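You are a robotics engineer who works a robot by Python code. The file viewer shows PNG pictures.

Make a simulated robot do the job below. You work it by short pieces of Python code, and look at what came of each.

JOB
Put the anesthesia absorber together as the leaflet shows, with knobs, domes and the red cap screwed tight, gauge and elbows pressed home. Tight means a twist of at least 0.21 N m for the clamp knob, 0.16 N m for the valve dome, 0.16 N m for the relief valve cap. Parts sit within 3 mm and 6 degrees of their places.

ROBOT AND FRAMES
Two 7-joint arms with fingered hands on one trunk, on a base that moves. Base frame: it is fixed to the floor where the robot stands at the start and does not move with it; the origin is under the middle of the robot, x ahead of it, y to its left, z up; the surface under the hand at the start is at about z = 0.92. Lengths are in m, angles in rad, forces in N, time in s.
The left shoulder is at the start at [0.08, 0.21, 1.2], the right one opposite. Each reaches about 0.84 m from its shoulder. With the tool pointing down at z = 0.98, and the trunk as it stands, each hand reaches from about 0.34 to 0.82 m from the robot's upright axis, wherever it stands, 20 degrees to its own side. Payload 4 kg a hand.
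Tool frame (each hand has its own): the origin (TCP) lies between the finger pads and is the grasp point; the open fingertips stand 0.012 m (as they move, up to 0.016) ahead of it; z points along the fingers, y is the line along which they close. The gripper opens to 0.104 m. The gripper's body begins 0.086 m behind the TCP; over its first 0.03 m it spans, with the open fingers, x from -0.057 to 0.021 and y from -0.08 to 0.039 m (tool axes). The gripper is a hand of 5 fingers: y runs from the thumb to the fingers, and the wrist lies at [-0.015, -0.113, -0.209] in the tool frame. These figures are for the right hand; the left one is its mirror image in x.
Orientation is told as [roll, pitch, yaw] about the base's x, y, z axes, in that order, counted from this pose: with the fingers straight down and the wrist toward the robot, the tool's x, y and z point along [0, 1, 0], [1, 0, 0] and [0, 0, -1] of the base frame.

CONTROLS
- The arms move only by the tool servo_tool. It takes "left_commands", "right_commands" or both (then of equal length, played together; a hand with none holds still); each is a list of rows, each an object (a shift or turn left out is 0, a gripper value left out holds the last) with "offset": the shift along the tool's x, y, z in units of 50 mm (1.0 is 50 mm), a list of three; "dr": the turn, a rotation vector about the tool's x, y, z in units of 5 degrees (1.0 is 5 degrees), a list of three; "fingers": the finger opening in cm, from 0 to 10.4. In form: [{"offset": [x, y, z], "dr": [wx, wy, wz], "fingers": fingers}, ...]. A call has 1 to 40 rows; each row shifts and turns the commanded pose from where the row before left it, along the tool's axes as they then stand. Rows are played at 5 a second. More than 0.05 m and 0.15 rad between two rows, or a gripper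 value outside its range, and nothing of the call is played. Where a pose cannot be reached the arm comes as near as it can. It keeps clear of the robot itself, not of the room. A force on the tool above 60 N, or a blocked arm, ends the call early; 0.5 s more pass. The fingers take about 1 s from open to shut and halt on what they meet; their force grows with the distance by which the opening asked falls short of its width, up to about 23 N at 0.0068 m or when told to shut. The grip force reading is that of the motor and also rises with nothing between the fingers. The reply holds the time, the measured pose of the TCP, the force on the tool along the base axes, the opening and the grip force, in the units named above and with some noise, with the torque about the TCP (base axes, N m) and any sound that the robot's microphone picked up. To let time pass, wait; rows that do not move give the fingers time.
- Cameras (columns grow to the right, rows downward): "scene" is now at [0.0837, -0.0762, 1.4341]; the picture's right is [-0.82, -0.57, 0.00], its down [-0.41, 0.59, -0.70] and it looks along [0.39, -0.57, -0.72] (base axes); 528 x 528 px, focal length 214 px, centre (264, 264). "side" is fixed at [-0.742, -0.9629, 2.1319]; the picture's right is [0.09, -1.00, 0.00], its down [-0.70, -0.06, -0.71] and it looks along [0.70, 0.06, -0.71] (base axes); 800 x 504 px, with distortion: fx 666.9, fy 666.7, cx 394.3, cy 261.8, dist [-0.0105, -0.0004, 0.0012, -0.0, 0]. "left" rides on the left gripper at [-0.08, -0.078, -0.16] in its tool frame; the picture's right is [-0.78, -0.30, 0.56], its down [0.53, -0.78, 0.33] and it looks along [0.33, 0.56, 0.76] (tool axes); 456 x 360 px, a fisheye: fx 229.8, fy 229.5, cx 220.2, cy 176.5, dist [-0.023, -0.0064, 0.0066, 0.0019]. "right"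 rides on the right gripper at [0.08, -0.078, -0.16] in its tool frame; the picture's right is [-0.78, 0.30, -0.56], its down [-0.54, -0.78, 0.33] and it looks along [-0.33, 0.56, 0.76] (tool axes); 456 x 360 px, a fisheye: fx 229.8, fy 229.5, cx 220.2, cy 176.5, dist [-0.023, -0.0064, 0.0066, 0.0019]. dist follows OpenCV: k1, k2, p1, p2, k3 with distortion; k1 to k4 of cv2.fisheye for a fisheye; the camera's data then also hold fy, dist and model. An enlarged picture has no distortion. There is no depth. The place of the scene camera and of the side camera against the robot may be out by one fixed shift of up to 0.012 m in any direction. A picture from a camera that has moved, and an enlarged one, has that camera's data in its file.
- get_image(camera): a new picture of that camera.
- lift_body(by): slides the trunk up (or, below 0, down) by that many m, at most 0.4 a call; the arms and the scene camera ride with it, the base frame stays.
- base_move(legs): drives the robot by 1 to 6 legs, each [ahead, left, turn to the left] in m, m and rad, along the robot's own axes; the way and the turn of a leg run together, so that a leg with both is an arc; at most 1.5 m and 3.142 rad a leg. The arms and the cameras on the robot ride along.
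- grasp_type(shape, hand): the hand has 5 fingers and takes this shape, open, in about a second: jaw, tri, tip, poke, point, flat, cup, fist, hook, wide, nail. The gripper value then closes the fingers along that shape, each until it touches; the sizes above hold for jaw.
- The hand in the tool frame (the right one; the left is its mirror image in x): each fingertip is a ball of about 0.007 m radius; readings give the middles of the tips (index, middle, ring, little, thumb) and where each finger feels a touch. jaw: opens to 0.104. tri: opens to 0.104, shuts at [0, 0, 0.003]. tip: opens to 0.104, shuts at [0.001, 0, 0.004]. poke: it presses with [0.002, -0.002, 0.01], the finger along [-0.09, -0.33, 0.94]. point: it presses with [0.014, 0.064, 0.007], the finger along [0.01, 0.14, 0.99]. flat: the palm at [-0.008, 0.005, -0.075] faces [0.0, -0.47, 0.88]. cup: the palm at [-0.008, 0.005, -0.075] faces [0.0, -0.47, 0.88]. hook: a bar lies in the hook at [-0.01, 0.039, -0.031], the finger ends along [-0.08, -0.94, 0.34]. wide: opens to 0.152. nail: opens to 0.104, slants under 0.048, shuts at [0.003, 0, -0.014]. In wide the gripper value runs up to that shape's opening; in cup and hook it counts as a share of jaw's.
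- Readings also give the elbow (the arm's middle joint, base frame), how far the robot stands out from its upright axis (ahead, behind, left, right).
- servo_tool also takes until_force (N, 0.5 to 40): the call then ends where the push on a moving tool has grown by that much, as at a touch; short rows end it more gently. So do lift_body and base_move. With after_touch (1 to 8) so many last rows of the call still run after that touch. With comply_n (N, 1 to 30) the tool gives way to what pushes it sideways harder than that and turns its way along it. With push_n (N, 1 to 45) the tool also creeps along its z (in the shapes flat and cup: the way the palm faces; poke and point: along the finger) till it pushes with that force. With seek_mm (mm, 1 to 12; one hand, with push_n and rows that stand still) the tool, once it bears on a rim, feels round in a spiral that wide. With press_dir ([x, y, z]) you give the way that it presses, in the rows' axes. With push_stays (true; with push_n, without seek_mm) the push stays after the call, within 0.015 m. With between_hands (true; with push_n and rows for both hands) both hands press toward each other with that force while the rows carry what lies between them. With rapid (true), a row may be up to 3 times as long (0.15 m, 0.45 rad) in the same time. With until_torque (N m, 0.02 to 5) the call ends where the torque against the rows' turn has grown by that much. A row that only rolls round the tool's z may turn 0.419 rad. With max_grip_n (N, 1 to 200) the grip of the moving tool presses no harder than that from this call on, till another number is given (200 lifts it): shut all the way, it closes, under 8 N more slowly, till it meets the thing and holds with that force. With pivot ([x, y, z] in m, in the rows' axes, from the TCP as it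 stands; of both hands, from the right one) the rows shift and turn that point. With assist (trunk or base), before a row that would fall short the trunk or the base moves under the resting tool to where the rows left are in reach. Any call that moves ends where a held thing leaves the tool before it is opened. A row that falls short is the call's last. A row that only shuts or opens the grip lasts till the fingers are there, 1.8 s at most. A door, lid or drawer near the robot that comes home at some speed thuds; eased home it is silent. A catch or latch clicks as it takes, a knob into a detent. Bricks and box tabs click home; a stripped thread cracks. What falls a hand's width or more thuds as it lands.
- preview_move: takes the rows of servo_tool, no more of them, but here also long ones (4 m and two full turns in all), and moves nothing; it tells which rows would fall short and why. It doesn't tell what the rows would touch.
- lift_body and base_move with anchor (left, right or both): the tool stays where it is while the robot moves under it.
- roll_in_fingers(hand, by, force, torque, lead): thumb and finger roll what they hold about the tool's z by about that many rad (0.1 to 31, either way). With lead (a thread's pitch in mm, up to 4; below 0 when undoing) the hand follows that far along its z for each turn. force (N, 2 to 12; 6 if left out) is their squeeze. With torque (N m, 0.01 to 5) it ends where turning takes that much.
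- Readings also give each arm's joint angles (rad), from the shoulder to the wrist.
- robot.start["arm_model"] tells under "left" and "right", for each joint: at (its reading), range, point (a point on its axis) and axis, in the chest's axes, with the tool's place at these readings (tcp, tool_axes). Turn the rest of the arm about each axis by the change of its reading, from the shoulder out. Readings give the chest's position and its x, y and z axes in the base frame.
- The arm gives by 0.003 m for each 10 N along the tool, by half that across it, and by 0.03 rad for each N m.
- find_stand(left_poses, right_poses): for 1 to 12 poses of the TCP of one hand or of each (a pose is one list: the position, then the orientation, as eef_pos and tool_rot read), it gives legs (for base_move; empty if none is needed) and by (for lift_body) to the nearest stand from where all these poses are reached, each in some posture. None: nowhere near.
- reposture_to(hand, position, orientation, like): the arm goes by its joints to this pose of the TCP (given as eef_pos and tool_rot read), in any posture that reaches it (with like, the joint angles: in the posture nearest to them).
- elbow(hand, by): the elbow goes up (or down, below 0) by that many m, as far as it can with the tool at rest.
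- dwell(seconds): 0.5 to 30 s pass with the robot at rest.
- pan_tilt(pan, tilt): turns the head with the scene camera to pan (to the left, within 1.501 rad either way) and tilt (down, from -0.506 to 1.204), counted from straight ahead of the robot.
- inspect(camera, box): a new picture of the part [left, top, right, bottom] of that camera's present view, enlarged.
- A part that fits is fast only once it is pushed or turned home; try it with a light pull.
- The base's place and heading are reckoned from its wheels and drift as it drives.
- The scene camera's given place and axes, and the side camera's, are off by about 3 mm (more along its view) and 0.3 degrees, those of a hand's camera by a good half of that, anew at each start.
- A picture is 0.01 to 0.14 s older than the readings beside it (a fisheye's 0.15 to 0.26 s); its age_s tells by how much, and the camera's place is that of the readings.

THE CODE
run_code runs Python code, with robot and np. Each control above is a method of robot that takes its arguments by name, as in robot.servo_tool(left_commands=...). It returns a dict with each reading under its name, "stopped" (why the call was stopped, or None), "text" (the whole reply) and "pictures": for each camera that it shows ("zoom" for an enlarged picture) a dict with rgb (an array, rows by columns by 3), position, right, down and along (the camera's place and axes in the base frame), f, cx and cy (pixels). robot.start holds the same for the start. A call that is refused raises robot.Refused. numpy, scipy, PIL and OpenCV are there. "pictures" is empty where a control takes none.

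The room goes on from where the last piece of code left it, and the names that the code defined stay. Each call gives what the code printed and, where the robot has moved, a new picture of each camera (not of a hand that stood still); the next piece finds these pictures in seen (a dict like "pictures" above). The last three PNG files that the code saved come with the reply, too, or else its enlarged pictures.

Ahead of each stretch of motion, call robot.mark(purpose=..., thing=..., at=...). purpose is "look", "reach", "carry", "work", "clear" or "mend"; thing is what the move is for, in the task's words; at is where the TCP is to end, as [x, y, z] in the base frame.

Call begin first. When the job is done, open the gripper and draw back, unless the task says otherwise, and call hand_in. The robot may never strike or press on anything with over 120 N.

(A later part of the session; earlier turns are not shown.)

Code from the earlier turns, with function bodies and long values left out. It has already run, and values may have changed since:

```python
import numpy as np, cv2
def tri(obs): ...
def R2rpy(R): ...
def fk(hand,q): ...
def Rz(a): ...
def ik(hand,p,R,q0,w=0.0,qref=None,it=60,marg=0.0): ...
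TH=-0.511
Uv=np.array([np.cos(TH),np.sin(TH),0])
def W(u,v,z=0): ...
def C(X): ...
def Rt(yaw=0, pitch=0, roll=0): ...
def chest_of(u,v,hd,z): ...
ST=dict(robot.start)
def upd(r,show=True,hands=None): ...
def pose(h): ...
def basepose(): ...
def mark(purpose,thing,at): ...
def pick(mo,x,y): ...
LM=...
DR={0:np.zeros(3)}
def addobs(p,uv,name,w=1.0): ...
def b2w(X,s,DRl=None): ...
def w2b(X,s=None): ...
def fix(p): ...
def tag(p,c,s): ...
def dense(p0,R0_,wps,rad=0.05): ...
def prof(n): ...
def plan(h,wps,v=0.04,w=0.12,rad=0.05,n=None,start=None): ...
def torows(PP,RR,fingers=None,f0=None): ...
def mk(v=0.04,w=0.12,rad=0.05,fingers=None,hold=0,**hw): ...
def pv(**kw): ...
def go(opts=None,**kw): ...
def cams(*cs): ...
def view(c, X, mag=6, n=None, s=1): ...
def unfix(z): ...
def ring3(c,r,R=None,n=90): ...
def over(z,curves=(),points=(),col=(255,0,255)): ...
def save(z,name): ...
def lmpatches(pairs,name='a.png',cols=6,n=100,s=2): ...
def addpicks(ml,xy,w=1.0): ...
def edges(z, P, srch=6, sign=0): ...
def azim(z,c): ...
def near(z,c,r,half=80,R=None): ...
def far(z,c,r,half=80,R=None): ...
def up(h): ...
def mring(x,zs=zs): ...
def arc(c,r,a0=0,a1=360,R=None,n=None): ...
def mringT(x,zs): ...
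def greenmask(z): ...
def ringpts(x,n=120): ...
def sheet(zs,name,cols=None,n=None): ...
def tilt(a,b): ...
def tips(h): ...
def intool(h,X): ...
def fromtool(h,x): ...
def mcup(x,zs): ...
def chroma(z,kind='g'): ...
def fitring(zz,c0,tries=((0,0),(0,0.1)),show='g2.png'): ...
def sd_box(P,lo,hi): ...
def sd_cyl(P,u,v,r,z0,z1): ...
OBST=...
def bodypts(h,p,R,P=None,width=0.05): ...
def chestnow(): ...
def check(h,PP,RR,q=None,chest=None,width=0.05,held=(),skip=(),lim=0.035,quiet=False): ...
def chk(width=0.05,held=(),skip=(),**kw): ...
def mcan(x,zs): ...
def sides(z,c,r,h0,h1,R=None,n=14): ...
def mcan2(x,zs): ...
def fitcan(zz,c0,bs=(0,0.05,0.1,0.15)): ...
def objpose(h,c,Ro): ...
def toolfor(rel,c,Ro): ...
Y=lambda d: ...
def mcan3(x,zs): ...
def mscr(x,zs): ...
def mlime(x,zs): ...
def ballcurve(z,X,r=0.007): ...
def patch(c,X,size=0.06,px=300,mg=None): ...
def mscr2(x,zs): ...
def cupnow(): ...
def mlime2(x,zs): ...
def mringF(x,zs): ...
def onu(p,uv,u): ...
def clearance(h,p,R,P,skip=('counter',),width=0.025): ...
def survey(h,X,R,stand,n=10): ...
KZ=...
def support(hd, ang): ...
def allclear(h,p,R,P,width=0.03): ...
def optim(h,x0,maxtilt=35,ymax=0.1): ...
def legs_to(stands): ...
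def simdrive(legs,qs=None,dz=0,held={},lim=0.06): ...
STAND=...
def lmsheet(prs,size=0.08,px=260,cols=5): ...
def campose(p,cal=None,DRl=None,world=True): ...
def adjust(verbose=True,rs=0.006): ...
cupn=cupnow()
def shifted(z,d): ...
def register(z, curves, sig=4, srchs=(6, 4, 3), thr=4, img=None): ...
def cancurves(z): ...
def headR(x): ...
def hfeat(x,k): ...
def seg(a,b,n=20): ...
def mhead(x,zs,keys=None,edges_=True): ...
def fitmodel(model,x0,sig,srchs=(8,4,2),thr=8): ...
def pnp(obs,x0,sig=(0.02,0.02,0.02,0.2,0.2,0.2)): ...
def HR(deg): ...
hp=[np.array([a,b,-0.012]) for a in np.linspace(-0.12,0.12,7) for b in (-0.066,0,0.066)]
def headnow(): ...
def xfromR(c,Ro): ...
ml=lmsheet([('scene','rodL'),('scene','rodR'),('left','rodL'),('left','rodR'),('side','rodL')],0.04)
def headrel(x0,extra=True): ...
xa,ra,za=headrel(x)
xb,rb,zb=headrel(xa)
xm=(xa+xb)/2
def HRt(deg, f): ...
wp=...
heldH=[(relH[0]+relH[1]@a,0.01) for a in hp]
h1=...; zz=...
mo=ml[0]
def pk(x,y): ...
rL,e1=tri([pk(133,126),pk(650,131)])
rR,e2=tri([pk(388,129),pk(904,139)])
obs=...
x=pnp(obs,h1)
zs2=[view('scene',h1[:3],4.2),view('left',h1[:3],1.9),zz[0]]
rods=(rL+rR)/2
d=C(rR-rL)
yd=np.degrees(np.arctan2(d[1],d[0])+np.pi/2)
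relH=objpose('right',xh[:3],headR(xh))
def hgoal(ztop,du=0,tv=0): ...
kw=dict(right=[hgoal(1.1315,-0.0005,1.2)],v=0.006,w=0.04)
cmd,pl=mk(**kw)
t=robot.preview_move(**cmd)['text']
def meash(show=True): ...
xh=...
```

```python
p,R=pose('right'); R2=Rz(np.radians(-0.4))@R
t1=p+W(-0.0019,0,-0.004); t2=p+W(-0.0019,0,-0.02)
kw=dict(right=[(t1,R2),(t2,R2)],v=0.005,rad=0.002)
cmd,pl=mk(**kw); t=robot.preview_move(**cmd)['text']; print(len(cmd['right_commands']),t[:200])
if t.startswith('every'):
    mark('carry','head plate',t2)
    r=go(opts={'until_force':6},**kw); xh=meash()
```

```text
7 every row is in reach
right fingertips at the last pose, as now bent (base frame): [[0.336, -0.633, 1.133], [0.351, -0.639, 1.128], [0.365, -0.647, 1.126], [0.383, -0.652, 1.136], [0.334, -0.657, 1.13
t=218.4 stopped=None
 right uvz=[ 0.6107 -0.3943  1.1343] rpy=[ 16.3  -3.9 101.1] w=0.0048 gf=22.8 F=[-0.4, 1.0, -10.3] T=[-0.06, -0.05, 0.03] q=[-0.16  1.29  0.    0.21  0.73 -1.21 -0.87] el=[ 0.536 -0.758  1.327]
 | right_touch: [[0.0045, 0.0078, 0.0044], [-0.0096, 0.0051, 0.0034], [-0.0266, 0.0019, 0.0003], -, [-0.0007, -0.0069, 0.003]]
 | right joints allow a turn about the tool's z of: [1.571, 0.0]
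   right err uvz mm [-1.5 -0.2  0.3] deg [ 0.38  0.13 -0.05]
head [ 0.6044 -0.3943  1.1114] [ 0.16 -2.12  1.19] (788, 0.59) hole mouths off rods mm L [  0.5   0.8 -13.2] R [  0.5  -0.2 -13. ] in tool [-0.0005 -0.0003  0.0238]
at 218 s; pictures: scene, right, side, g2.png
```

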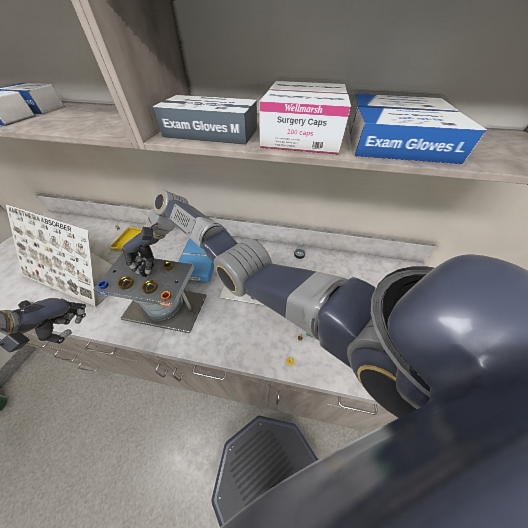

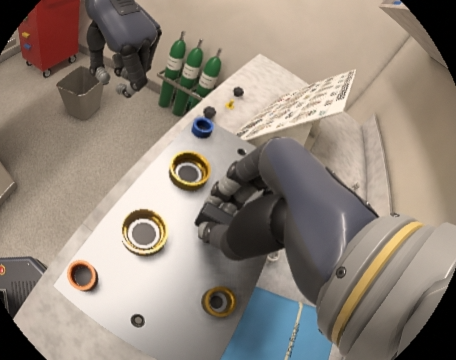

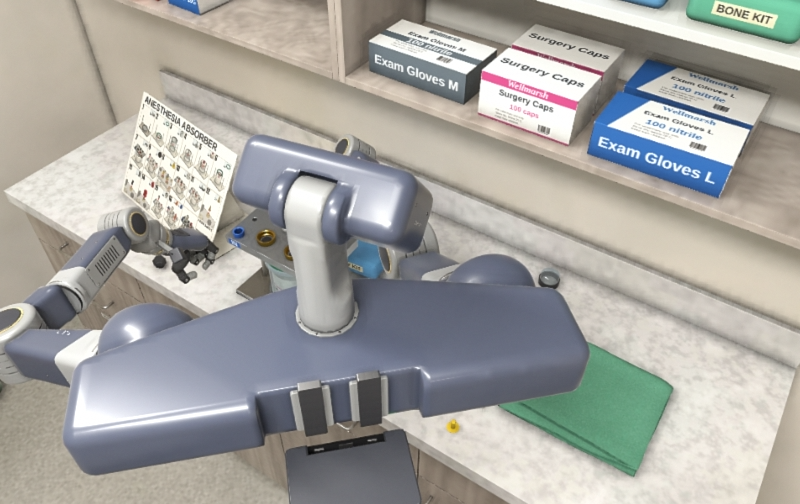

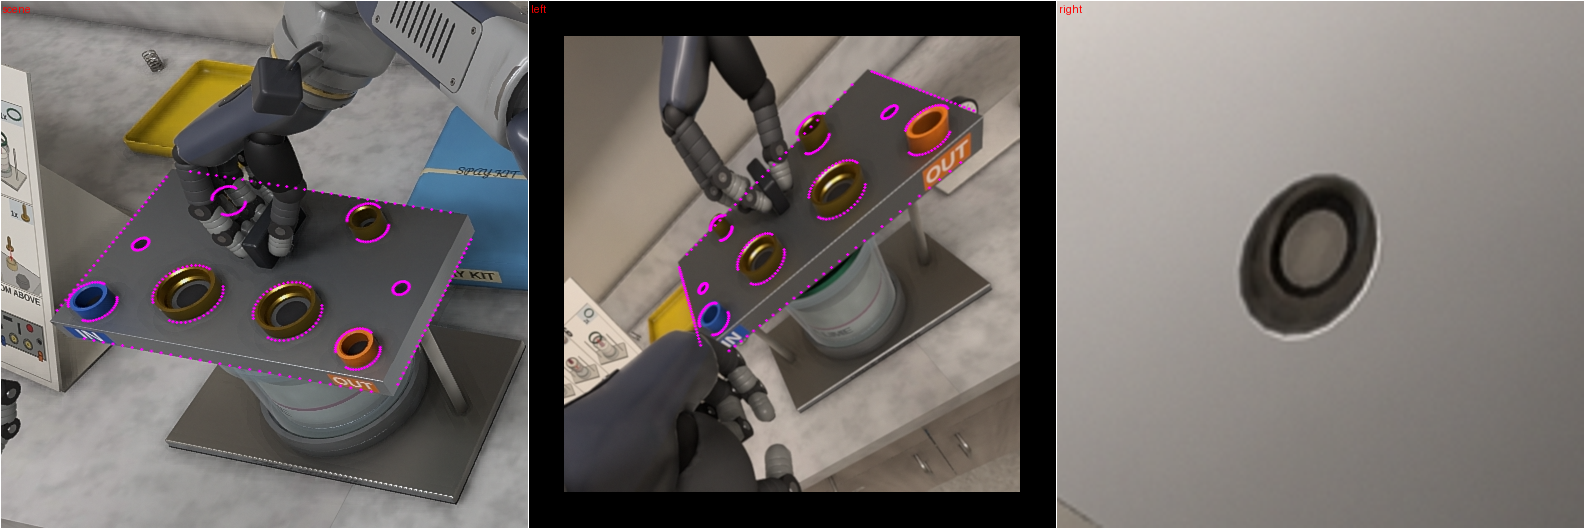

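```python
p,R=pose('right'); t2=p+W(0.0008,0,-0.03)
kw=dict(right=[(t2,R)],v=0.005)
cmd,pl=mk(**kw); t=robot.preview_move(**cmd)['text']; print(len(cmd['right_commands']),t[:200])
mark('carry','head plate',t2)
if t.startswith('every'): r=go(opts={'until_force':13},**kw)
else: r=upd(robot.lift_body(by=-0.03,until_force=13),hands=['right'])
xh=meash()
```

```text
9 every row is in reach
right fingertips at the last pose, as now bent (base frame): [[0.337, -0.633, 1.103], [0.351, -0.639, 1.098], [0.367, -0.648, 1.097], [0.383, -0.653, 1.106], [0.334, -0.657, 1.10
t=220.4 stopped=None
 right uvz=[ 0.6129 -0.3936  1.1098] rpy=[ 16.2  -4.  100.8] w=0.0055 gf=22.8 F=[2.4, 0.4, -1.8] T=[-0.02, 0.02, -0.13] q=[-0.16  1.32  0.02  0.06  0.74 -1.12 -0.96] el=[ 0.538 -0.756  1.338]
 | right_touch: [[0.0072, 0.0079, 0.0029], [-0.01, 0.0049, 0.0039], [-0.0266, 0.0025, 0.0], -, [-0.0001, -0.0063, 0.0035]]
 | right joints allow a turn about the tool's z of: [1.571, 0.0]
   right err uvz mm [1.4 0.6 5.5] deg [ 0.13 -0.09 -0.29]
head [ 0.6043 -0.3943  1.0888] [0.03 0.81 1.13] (776, 0.47) hole mouths off rods mm L [ -0.5   0.8 -35.9] R [ -0.7  -0.2 -35.5] in tool [ 0.0024 -0.0005  0.0226]
at 220 s; pictures: scene, right, side, g2.png
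```

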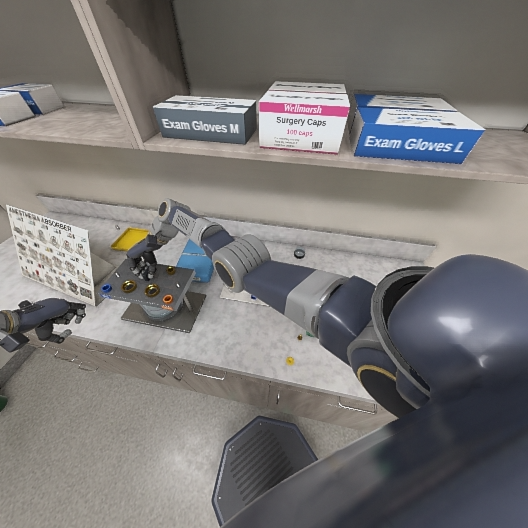

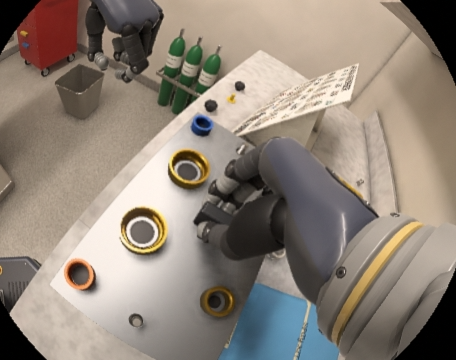

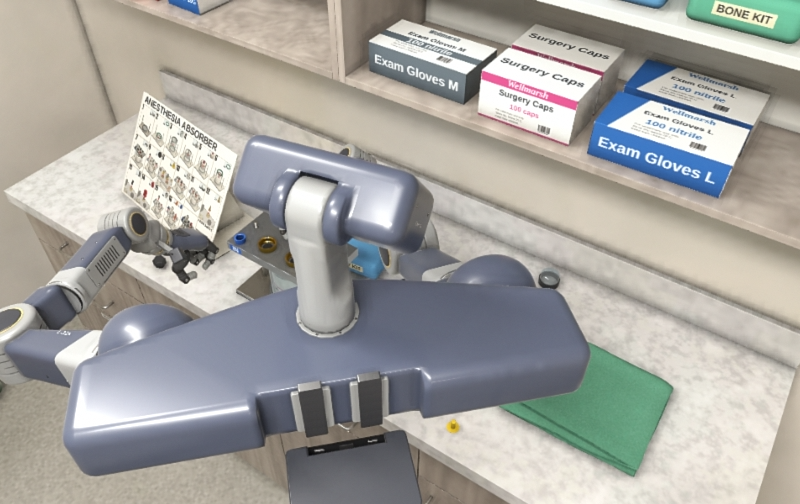

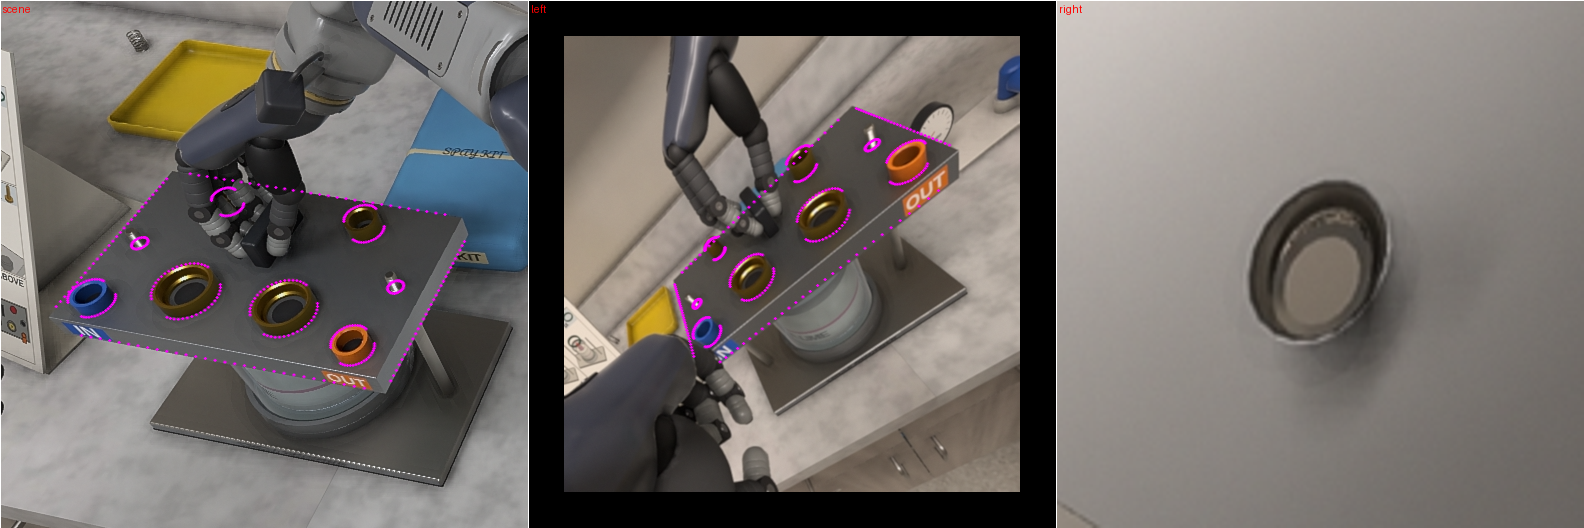

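```python
mark('clear','head plate',pose('right')[0])
r=upd(robot.servo_tool(right_commands=[{'fingers':3.0},{}]),hands=['right'])
xh=meash(False)
zs=[patch('left',xh[:3]+W(-0.06,0,-0.025),0.16,528,3),patch('scene',rR,0.04,528),patch('left',rL,0.04,528,6)]
sheet(zs,'g2.png')
```

```text
t=223.2 stopped=None
 right uvz=[ 0.6119 -0.3956  1.1113] rpy=[ 16.2  -4.  100.8] w=0.0308 gf=0.0 F=[0.0, -0.5, 0.2] T=[0.01, -0.03, -0.03] q=[-0.16  1.32  0.02  0.06  0.74 -1.13 -0.96] el=[ 0.538 -0.756  1.338]
 | left_mean force: [-0.08, 0.09, -0.09]
 | right_mean force: [0.16, 0.06, -1.96]
 | right joints allow a turn about the tool's z of: [1.571, 0.0]
head [ 0.6046 -0.3943  1.0889] [0.   0.85 1.22] (772, 0.47) hole mouths off rods mm L [ -0.4   0.7 -35.8] R [ -0.2  -0.3 -35.4] in tool [0.0004 0.001  0.0236]
at 223 s; pictures: scene, right, side, g2.png
```

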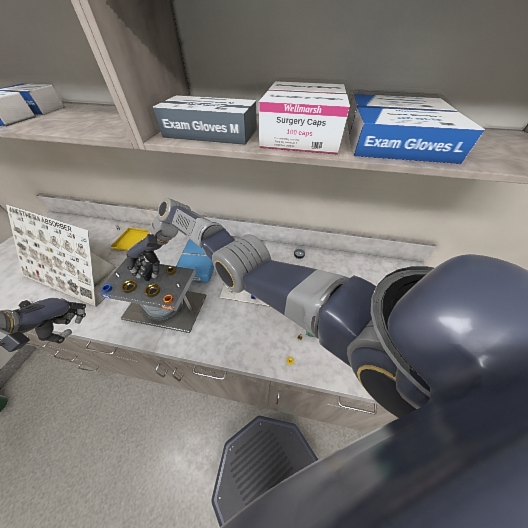

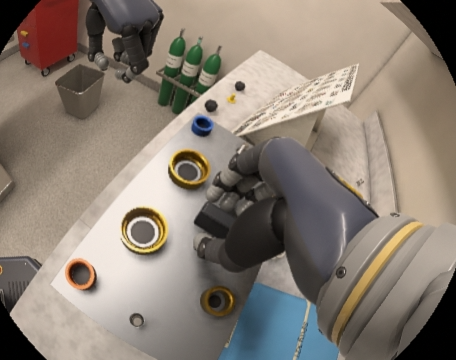

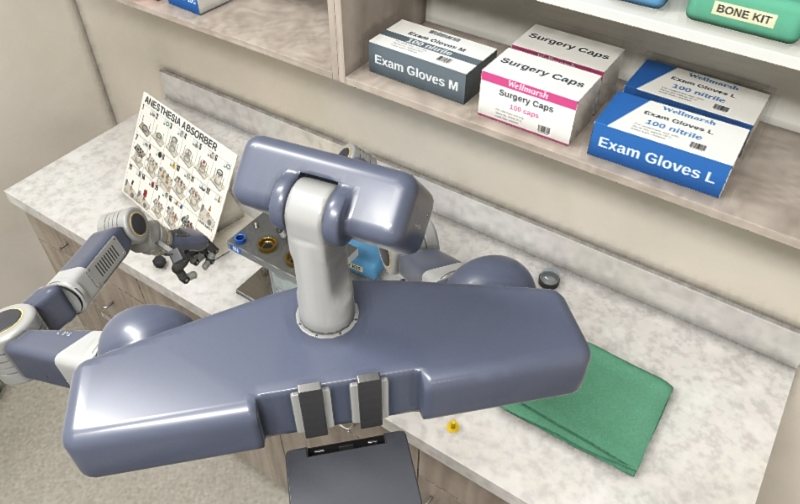

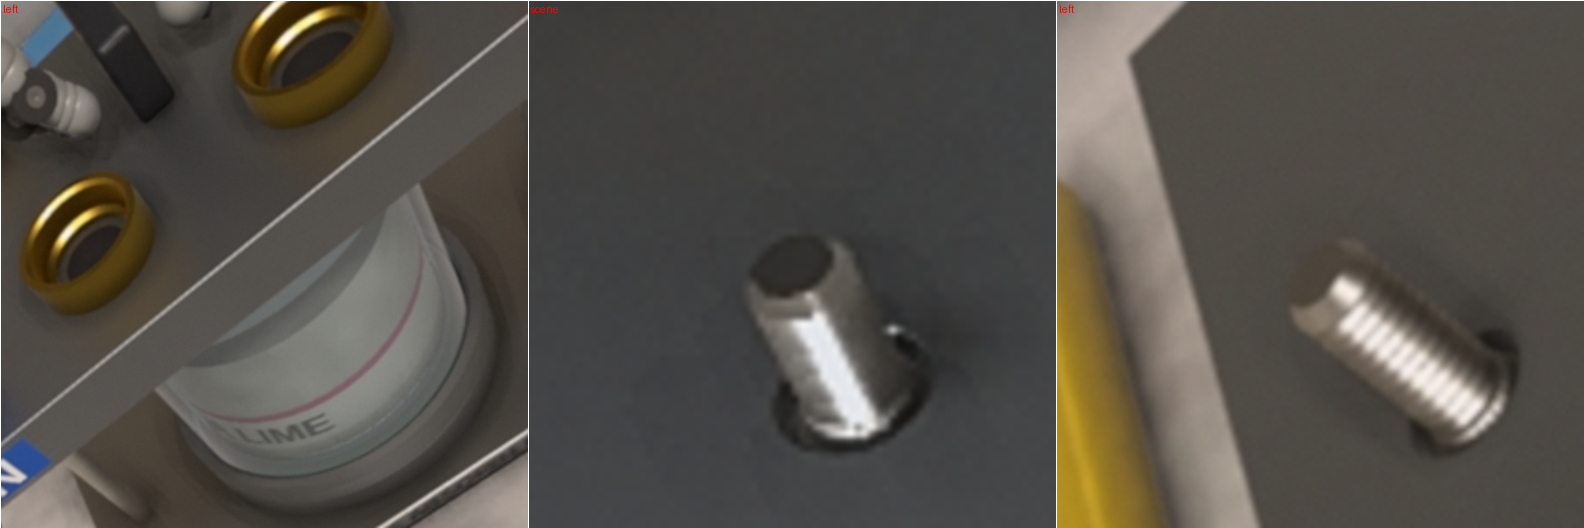

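```python
def refix(z): return fix(unfix(z))
def lobes(c,r0,a,th,R=None,n=96):
    t=np.linspace(0,2*np.pi,n); r=r0+a*np.cos(6*(t-th)); P=np.c_[r*np.cos(t+TH),r*np.sin(t+TH),0*t]; return np.array(c)+(P if R is None else P@R.T)
def lobarc(z,c,r0,a,th,faraway,half=85,R=None,n=44):
    t=np.radians(azim(z,c)+(180 if faraway else 0)+np.linspace(-half,half,n)); r=r0+a*np.cos(6*(t-th)); P=np.c_[r*np.cos(t+TH),r*np.sin(t+TH),0*t]; return np.array(c)+(P if R is None else P@R.T)
def mknob(x,zs,geo):
    # x: bottom centre, tilt, lobe angle; geo: r0,a,top,headbottom,hub r
    R=tilt(x[3],x[4]);n=R[:,2];c=x[:3];o=[]
    for z in zs: o+=[(z,lobarc(z,c+n*geo[2],geo[0],geo[1],x[5],True,80,R)),(z,lobarc(z,c+n*geo[3],geo[0],geo[1],x[5],False,75,R))]
    return o
KN={}; sh=[]
for k,g in (('k1',W(0.492,0.126,0.919)),('k2',W(0.474,-0.038,0.919))):
    zs=[refix(z) for z in KZ[k]]; best=None
    for th in np.radians([0,15,30,45]):
        x,q=fitmodel(lambda x:mknob(np.r_[x[:2],0.919,0,0,x[2]],zs,x[3:]),np.r_[w2b(g)[:2],th,0.0158,0.001,0.023,0.008],[0.01,0.01,0.5,0.002,0.0005,0.003,0.003],srchs=(25,14,8,5))
        if best is None or q[1]<best[1][1]: best=(x,q)
    x,q=best; KN[k]=(b2w(np.r_[x[:2],0.919],STAND),x[2]+DR[STAND][2]); print(k,C(KN[k][0]),np.degrees(KN[k][1])%60,x[3:],q)
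    sh+=[over(z,[P for _,P in mknob(np.r_[x[:2],0.919,0,0,x[2]],[z],x[3:])]+[near(z,np.r_[x[:2],0.919],0.0095,40)]) for z in zs[:3]]
sheet(sh,'g2.png',3,380)
```

```text
k1 [0.4906 0.1277 0.919 ] 8.230827057889112 [0.0146 0.0007 0.0233 0.0052] (234, 1.29)
k2 [ 0.4731 -0.0343  0.919 ] 47.931747335995176 [ 0.0145 -0.0009  0.0228  0.0075] (319, 0.98)
at 223 s; pictures: g2.png
```

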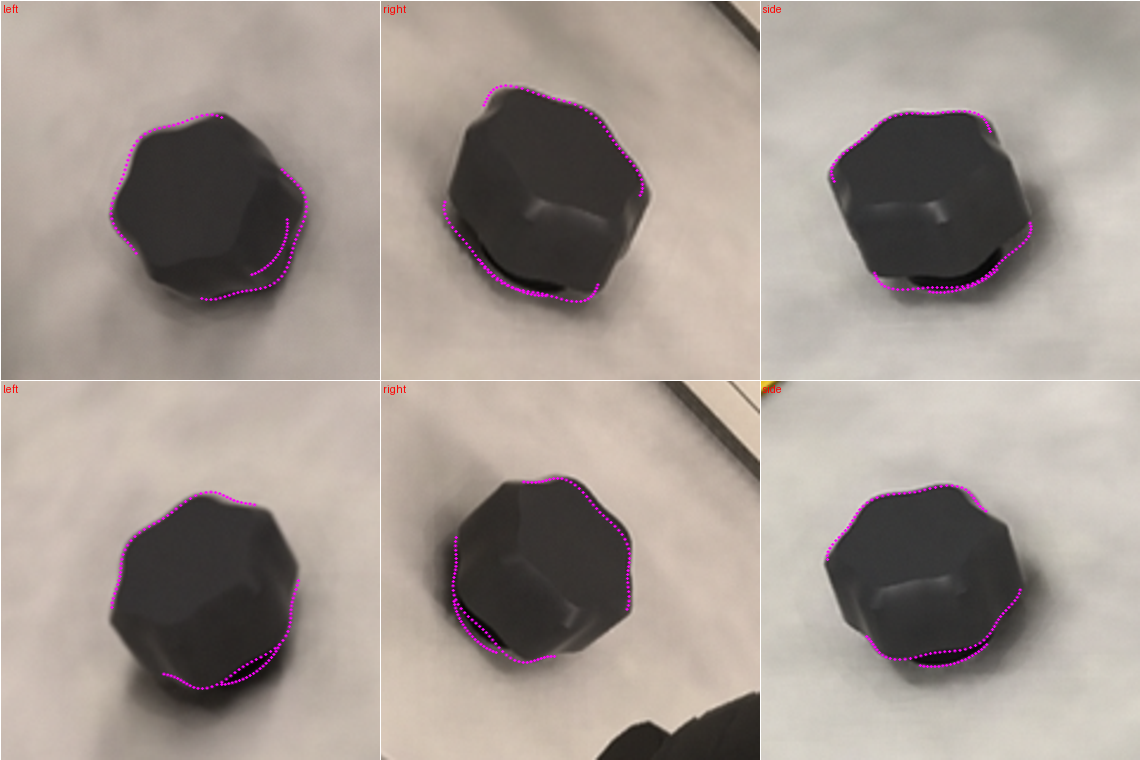

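```python
HEADW=b2w(xh[:3],STAND); HEADW[2]=1.087; print(C(HEADW))
hc=C(HEADW)
OBST['head']=lambda P:sd_box(P,[hc[0]-0.076,hc[1]-0.131,1.066],[hc[0]+0.076,hc[1]+0.131,1.100])
OBST['fin']=lambda P:sd_box(P,[hc[0]-0.005,hc[1]-0.006,1.08],[hc[0]+0.048,hc[1]+0.006,1.114])
def atstand(st,X,R):
    # pose now that becomes (X,R; world) after driving to the stand st
    c,Rc=chest_of(st[0],st[1],st[2],0); x,y,a=ST['robot x, y, heading']
    M=Rz(a)@Rc.T; return (M@(X-c)+np.array([x,y,0]),M@R)
S5=(0.14,-0.31,0)
p,R=pose('right')
pr=atstand(S5,W(0.53,-0.68,1.16),Rt(40)); pl_=atstand(S5,KN['k2'][0]+up(0.10),Rt(-12))
kw=dict(right=[(p+up(0.045)-0.005*Uv,Rt(98,0,10)),(W(0.63,-0.55,1.17),Rt(92)),pr],left=[(W(0.33,-0.36,1.08),Rt(12)),pl_],fingers={'left':4.6})
chk(skip=['fin','head'],**kw); cmd,pl=mk(**kw)
qs={h:check(h,*pl[h],quiet=True)[0] for h in pl}
lg=legs_to([S5]); simdrive(lg,qs); t=robot.preview_move(**cmd)['text']; print(t[:200])
```

```text
[ 0.5953 -0.3914  1.087 ]
right rows 16 ikerr 0.0000 q_end [ 1.08  0.53 -0.33  1.79  0.92 -2.01 -0.95] elbow [ 0.502 -1.028  1.162] q6min -2.01 {('canister', 'thumb'): (0.033, 0), ('shelf', 'wrist'): (0.03, 16), ('shelf', 'fore'): (0.035, 16)}
left rows 16 ikerr 0.0000 q_end [ 1.87  1.14 -2.33  2.1   0.44 -0.65  0.54] elbow [-0.187 -0.587  1.316] q6min -0.89 {}
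base u max 0.407 min centre 0.086 {('right', 'shelf'): (0.036, 'wrist', 0, 0)}
every row is in reach
left fingertips at the last pose, as now bent (base frame): [[-0.043, -0.511, 1.032], [-0.064, -0.501, 1.066], [-0.068, -0.486, 1.074], [-0.07, -0.475, 1.081], [-0.075, -0.514, 1
at 223 s; pictures: scene, side
```

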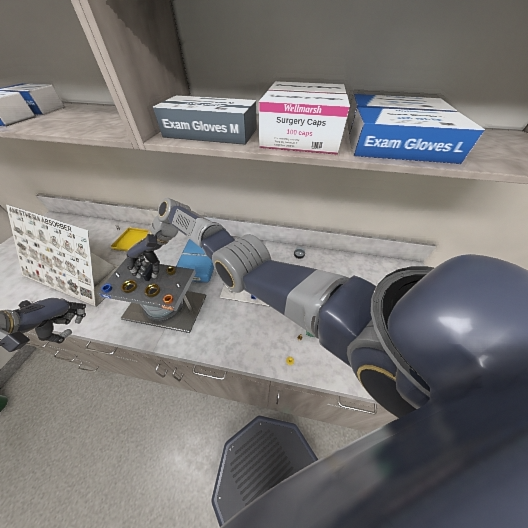

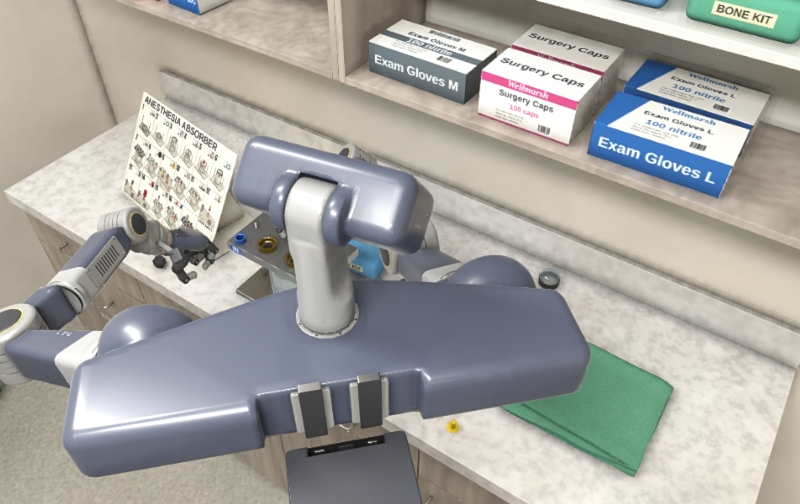

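```python
pr=atstand(S5,W(0.50,-0.66,1.13),Rt(38,-8))
kw=dict(right=[(p+up(0.045)-0.005*Uv,Rt(98,0,10)),(W(0.62,-0.56,1.16),Rt(92,-4)),pr])
cmd,pl=mk(**kw); qr=check('right',*pl['right'],skip=['fin','head'])[0]
c,Rc=chestnow(); ql,e=ik('left',Rc.T@(pl_[0]-c),Rc.T@pl_[1],[0.5,0.1,-0.3,2.0,0.2,-1.3,0.2]); print(ql,e,fk('left',ql)[2][3])
lg=legs_to([S5]); simdrive(lg,{'right':qr,'left':ql})
mark('clear','head plate',pr[0])
r=go(**kw)
mark('reach','clamp knob',w2b(KN['k2'][0])+up(0.1))
r=upd(robot.reposture_to(hand='left',position=[float(a) for a in pl_[0]],orientation=[float(a) for a in R2rpy(pl_[1])],like=[float(a) for a in ql]),hands=['left'])
simdrive(lg)
r=upd(robot.base_move(legs=legs_to([S5]))); print(basepose())
STAND=5; DR[5]=DR[4].copy()
upd(robot.pan_tilt(pan=0.1,tilt=0.95),False)
r=upd(robot.grasp_type(shape='tip',hand='left'),False); print(r['left_fingertips'])
```

```text
right rows 16 ikerr 0.0000 q_end [ 0.96  0.29 -0.02  1.89  0.9  -2.01 -1.13] elbow [ 0.439 -0.996  1.137] q6min -2.01 {('canister', 'thumb'): (0.033, 0)}
[ 0.6648 -0.3299 -0.043   2.0876  0.462  -1.3213 -0.8521] 2.6053406061340146e-08 [-0.014   0.1408 -0.2775]
base u max 0.407 min centre 0.086 {}
t=227.4 stopped=None
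 right uvz=[ 0.6732 -0.8858  1.1245] rpy=[ 0.2 -7.8 84.8] w=0.0308 gf=0.1 F=[0.7, -0.9, 0.7] T=[0.0, 0.03, -0.01] q=[ 0.85  0.28  0.1   1.88  0.86 -2.01 -1.17] el=[ 0.436 -0.991  1.138]
 | right joints allow a turn about the tool's z of: [2.269, 0.0]
   right err uvz mm [ 3.2 -2.3 -5.5] deg [-0.13  0.18  0.24]
t=231.3 stopped=None
 left uvz=[ 0.1962 -0.4734  1.0184] rpy=[ 0.1 -0.1 34.7] w=0.0182 gf=0.0 F=[-0.8, -0.6, -0.4] T=[-0.02, 0.02, -0.02] q=[ 0.65 -0.32 -0.02  2.08  0.48 -1.32 -0.86] el=[ 0.055 -0.816  1.151]
base u max 0.407 min centre 0.086 {}
t=235.2 stopped=None
 left uvz=[ 0.4639 -0.0231  1.0182] rpy=[ 0.1 -0.1 -9.5] w=0.0182 gf=0.0 F=[0.0, 0.9, -1.0] T=[0.01, -0.02, -0.02] q=[ 0.65 -0.32 -0.02  2.08  0.48 -1.32 -0.86] el=[ 0.125 -0.174  1.151]
 right uvz=[ 0.5179 -0.6529  1.1258] rpy=[ 0.1 -7.8 40.6] w=0.0308 gf=0.1 F=[-0.9, -0.5, -0.2] T=[-0.04, -0.01, -0.02] q=[ 0.84  0.28  0.1   1.87  0.86 -2.   -1.17] el=[ 0.274 -0.561  1.137]
(array([ 0.1414, -0.3107]), np.float64(2.349126960036377), 1.4303)
[[0.0001, 0.0559, 0.0029], [0.0093, -0.0041, -0.0467], [0.0253, -0.0069, -0.055], [0.0363, -0.0085, -0.0616], [-0.0014, -0.0577, 0.0022]]
at 238 s; pictures: scene, right, left, side
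```

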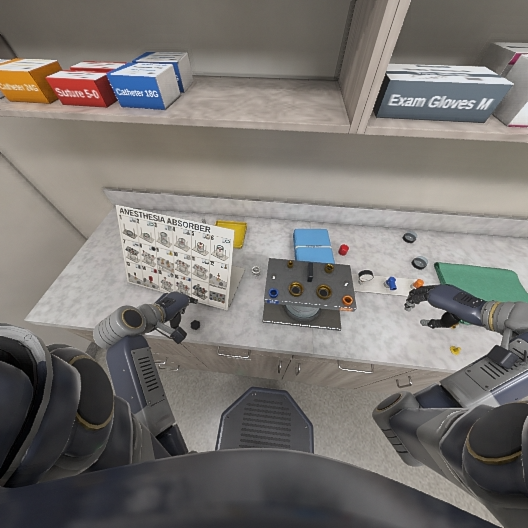

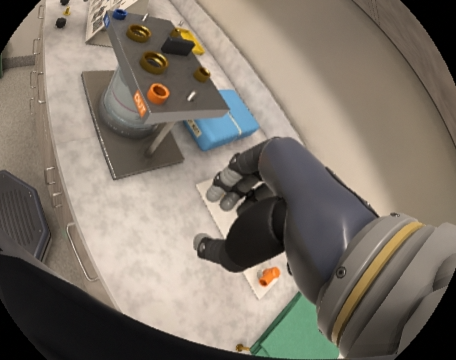

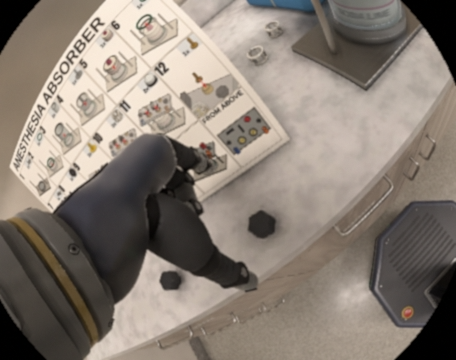

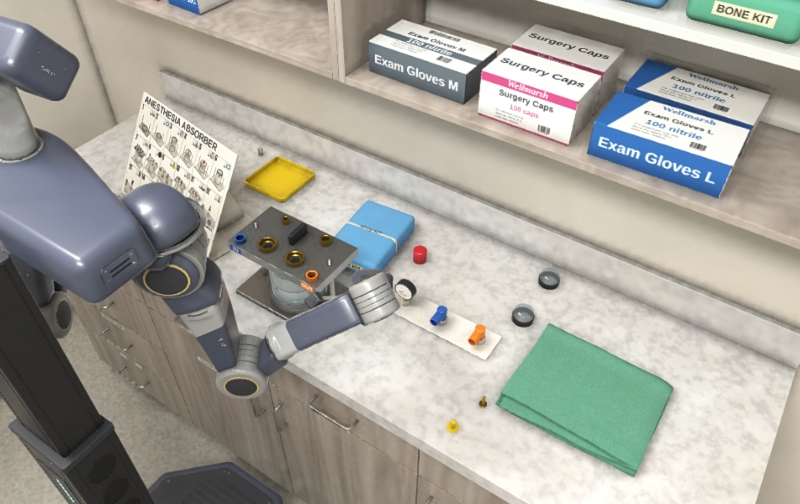

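```python
cams()
ml=lmsheet([('scene',k) for k in('rodL','rodR','red','yB','lTR')]+[('side','rodL'),('side','rodR'),('right','rodL'),('right','rodR'),('left','FL')],0.07)
```

```text
at 248 s; pictures: g2.png
```

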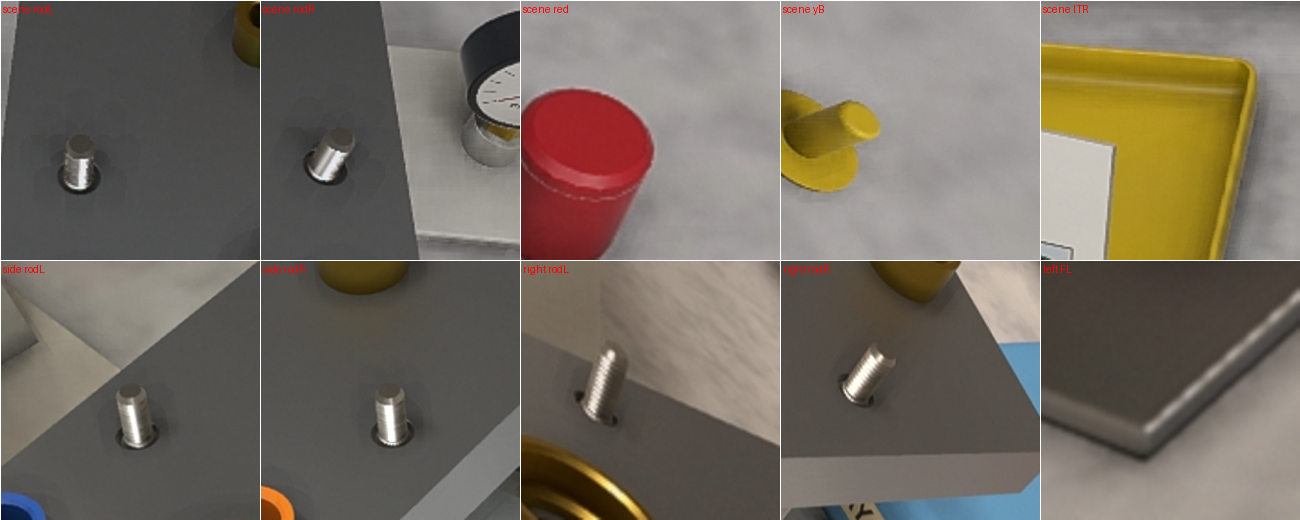

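```python
addpicks(ml,[(80,143),(340,137),(587,131),(859,120),(1114,146),(131,390),(390,390),(614,346),(884,350),(1148,428)])
adjust(rs=0.003)
print(DR)
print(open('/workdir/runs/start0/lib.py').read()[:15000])
```

```text
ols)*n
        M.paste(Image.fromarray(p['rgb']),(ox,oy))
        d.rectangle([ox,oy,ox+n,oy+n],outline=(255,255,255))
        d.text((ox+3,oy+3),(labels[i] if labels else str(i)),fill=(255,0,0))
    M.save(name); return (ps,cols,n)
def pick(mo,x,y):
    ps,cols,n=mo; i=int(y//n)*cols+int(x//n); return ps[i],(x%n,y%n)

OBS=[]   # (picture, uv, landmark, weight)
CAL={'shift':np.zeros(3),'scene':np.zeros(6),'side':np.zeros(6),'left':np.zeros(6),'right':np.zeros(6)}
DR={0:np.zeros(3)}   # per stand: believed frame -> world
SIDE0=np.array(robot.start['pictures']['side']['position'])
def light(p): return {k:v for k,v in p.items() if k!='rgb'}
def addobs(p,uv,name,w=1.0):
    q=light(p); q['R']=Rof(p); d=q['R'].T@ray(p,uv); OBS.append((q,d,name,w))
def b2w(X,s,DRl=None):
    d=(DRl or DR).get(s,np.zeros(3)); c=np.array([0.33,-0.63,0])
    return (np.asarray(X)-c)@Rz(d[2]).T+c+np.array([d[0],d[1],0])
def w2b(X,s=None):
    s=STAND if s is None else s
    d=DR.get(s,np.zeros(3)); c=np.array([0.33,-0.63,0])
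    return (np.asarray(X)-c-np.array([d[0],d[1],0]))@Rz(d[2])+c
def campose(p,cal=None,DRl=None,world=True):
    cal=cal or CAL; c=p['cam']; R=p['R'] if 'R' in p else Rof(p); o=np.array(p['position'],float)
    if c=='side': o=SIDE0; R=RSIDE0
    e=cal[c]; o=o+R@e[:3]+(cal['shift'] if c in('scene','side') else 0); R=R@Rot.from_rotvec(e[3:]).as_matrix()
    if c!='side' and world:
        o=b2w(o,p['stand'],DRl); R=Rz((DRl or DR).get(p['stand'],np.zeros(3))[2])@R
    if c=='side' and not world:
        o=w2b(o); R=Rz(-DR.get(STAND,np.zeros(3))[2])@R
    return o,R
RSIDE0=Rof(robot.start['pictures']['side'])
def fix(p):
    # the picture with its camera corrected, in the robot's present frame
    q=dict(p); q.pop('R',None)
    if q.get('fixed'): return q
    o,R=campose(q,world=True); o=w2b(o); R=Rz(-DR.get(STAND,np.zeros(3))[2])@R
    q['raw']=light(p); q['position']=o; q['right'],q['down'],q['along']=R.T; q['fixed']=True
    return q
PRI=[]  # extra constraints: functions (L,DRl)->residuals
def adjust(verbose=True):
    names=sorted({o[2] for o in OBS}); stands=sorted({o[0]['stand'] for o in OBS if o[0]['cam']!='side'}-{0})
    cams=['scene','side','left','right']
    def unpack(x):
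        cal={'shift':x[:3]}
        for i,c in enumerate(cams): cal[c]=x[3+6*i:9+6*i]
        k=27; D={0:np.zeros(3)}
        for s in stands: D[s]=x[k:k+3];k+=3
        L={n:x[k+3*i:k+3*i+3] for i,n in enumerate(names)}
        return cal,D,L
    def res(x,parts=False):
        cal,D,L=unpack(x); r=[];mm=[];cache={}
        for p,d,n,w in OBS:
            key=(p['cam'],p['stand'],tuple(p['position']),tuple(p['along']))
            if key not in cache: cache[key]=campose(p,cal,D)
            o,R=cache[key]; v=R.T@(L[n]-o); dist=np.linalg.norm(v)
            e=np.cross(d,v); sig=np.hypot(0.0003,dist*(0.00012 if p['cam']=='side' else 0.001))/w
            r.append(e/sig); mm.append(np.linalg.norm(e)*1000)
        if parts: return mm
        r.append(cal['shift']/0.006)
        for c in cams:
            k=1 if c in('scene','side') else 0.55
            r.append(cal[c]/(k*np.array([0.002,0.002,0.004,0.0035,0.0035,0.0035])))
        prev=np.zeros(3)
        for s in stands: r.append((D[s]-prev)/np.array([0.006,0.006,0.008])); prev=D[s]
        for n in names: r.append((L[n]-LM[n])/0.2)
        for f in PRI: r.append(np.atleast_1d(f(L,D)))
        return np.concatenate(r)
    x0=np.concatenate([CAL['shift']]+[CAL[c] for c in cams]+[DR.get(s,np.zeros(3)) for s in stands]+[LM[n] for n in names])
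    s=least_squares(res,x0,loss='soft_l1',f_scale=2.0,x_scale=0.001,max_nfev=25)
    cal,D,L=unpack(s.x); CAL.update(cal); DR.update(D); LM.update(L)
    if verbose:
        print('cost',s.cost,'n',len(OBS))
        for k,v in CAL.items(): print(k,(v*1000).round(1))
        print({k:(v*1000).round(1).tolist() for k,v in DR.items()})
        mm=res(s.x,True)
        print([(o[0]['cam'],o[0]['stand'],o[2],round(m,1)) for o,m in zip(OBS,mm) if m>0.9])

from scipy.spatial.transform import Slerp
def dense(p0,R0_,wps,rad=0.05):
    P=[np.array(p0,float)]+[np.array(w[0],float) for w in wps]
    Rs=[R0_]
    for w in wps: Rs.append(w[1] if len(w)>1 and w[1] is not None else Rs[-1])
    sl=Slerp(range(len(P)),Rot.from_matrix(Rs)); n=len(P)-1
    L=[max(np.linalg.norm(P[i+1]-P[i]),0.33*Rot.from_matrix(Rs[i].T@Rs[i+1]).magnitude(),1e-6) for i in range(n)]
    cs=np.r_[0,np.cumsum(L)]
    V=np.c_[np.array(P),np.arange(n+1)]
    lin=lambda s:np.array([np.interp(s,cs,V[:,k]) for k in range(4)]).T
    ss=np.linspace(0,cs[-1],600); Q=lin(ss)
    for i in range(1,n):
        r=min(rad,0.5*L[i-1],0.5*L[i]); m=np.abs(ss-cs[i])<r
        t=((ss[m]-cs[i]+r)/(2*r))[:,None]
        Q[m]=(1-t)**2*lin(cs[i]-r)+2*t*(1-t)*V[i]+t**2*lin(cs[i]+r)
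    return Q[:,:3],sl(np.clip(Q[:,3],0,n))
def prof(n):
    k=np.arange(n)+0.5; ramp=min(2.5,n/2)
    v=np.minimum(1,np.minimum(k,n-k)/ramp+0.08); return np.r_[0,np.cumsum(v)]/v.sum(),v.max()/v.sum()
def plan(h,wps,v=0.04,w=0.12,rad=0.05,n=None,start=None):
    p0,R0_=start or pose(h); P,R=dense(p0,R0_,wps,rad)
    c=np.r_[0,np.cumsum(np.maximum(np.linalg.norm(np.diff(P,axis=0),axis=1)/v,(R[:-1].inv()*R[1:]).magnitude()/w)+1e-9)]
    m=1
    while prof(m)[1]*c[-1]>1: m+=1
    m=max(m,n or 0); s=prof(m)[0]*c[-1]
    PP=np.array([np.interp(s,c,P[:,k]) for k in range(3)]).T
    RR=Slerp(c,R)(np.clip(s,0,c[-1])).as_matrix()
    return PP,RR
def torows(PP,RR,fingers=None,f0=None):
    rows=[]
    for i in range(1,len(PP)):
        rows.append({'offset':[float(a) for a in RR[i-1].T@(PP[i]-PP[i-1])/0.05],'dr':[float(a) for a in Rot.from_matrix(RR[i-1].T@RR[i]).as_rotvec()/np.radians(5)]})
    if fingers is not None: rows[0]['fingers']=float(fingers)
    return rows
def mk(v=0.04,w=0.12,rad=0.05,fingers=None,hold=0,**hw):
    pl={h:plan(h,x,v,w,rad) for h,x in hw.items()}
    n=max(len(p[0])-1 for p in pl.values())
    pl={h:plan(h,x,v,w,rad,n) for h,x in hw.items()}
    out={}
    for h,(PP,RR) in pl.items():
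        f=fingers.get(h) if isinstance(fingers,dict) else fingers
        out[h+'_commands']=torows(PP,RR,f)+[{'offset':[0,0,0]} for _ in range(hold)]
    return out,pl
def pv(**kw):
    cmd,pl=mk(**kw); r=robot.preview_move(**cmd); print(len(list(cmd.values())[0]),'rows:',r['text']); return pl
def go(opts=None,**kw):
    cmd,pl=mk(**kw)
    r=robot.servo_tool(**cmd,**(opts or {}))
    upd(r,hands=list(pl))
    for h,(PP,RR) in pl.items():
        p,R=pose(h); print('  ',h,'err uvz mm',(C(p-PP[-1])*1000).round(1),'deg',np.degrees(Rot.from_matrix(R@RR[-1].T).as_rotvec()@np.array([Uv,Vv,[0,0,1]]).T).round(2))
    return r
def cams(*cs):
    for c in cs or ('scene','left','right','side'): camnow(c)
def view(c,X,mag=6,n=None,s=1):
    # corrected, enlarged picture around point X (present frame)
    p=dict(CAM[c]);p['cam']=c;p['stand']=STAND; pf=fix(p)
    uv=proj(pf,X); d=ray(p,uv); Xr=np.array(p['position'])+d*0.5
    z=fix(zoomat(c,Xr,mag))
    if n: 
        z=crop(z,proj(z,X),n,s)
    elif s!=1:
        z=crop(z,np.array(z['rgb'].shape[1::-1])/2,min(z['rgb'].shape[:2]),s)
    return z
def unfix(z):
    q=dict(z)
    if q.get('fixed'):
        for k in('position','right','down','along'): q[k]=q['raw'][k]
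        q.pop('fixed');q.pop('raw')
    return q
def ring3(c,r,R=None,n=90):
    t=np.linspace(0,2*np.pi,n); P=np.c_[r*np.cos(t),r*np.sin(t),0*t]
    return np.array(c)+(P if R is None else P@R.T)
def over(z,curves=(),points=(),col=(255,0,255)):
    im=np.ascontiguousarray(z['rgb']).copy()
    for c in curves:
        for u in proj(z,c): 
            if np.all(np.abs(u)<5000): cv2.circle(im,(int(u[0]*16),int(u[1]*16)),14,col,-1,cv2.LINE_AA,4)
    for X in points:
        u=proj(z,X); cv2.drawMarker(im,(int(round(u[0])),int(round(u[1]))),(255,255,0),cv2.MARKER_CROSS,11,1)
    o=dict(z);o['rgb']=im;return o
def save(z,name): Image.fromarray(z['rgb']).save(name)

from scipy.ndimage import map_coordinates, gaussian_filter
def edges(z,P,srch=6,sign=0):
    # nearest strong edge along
at 248 s; pictures: none, as the robot has not moved
```

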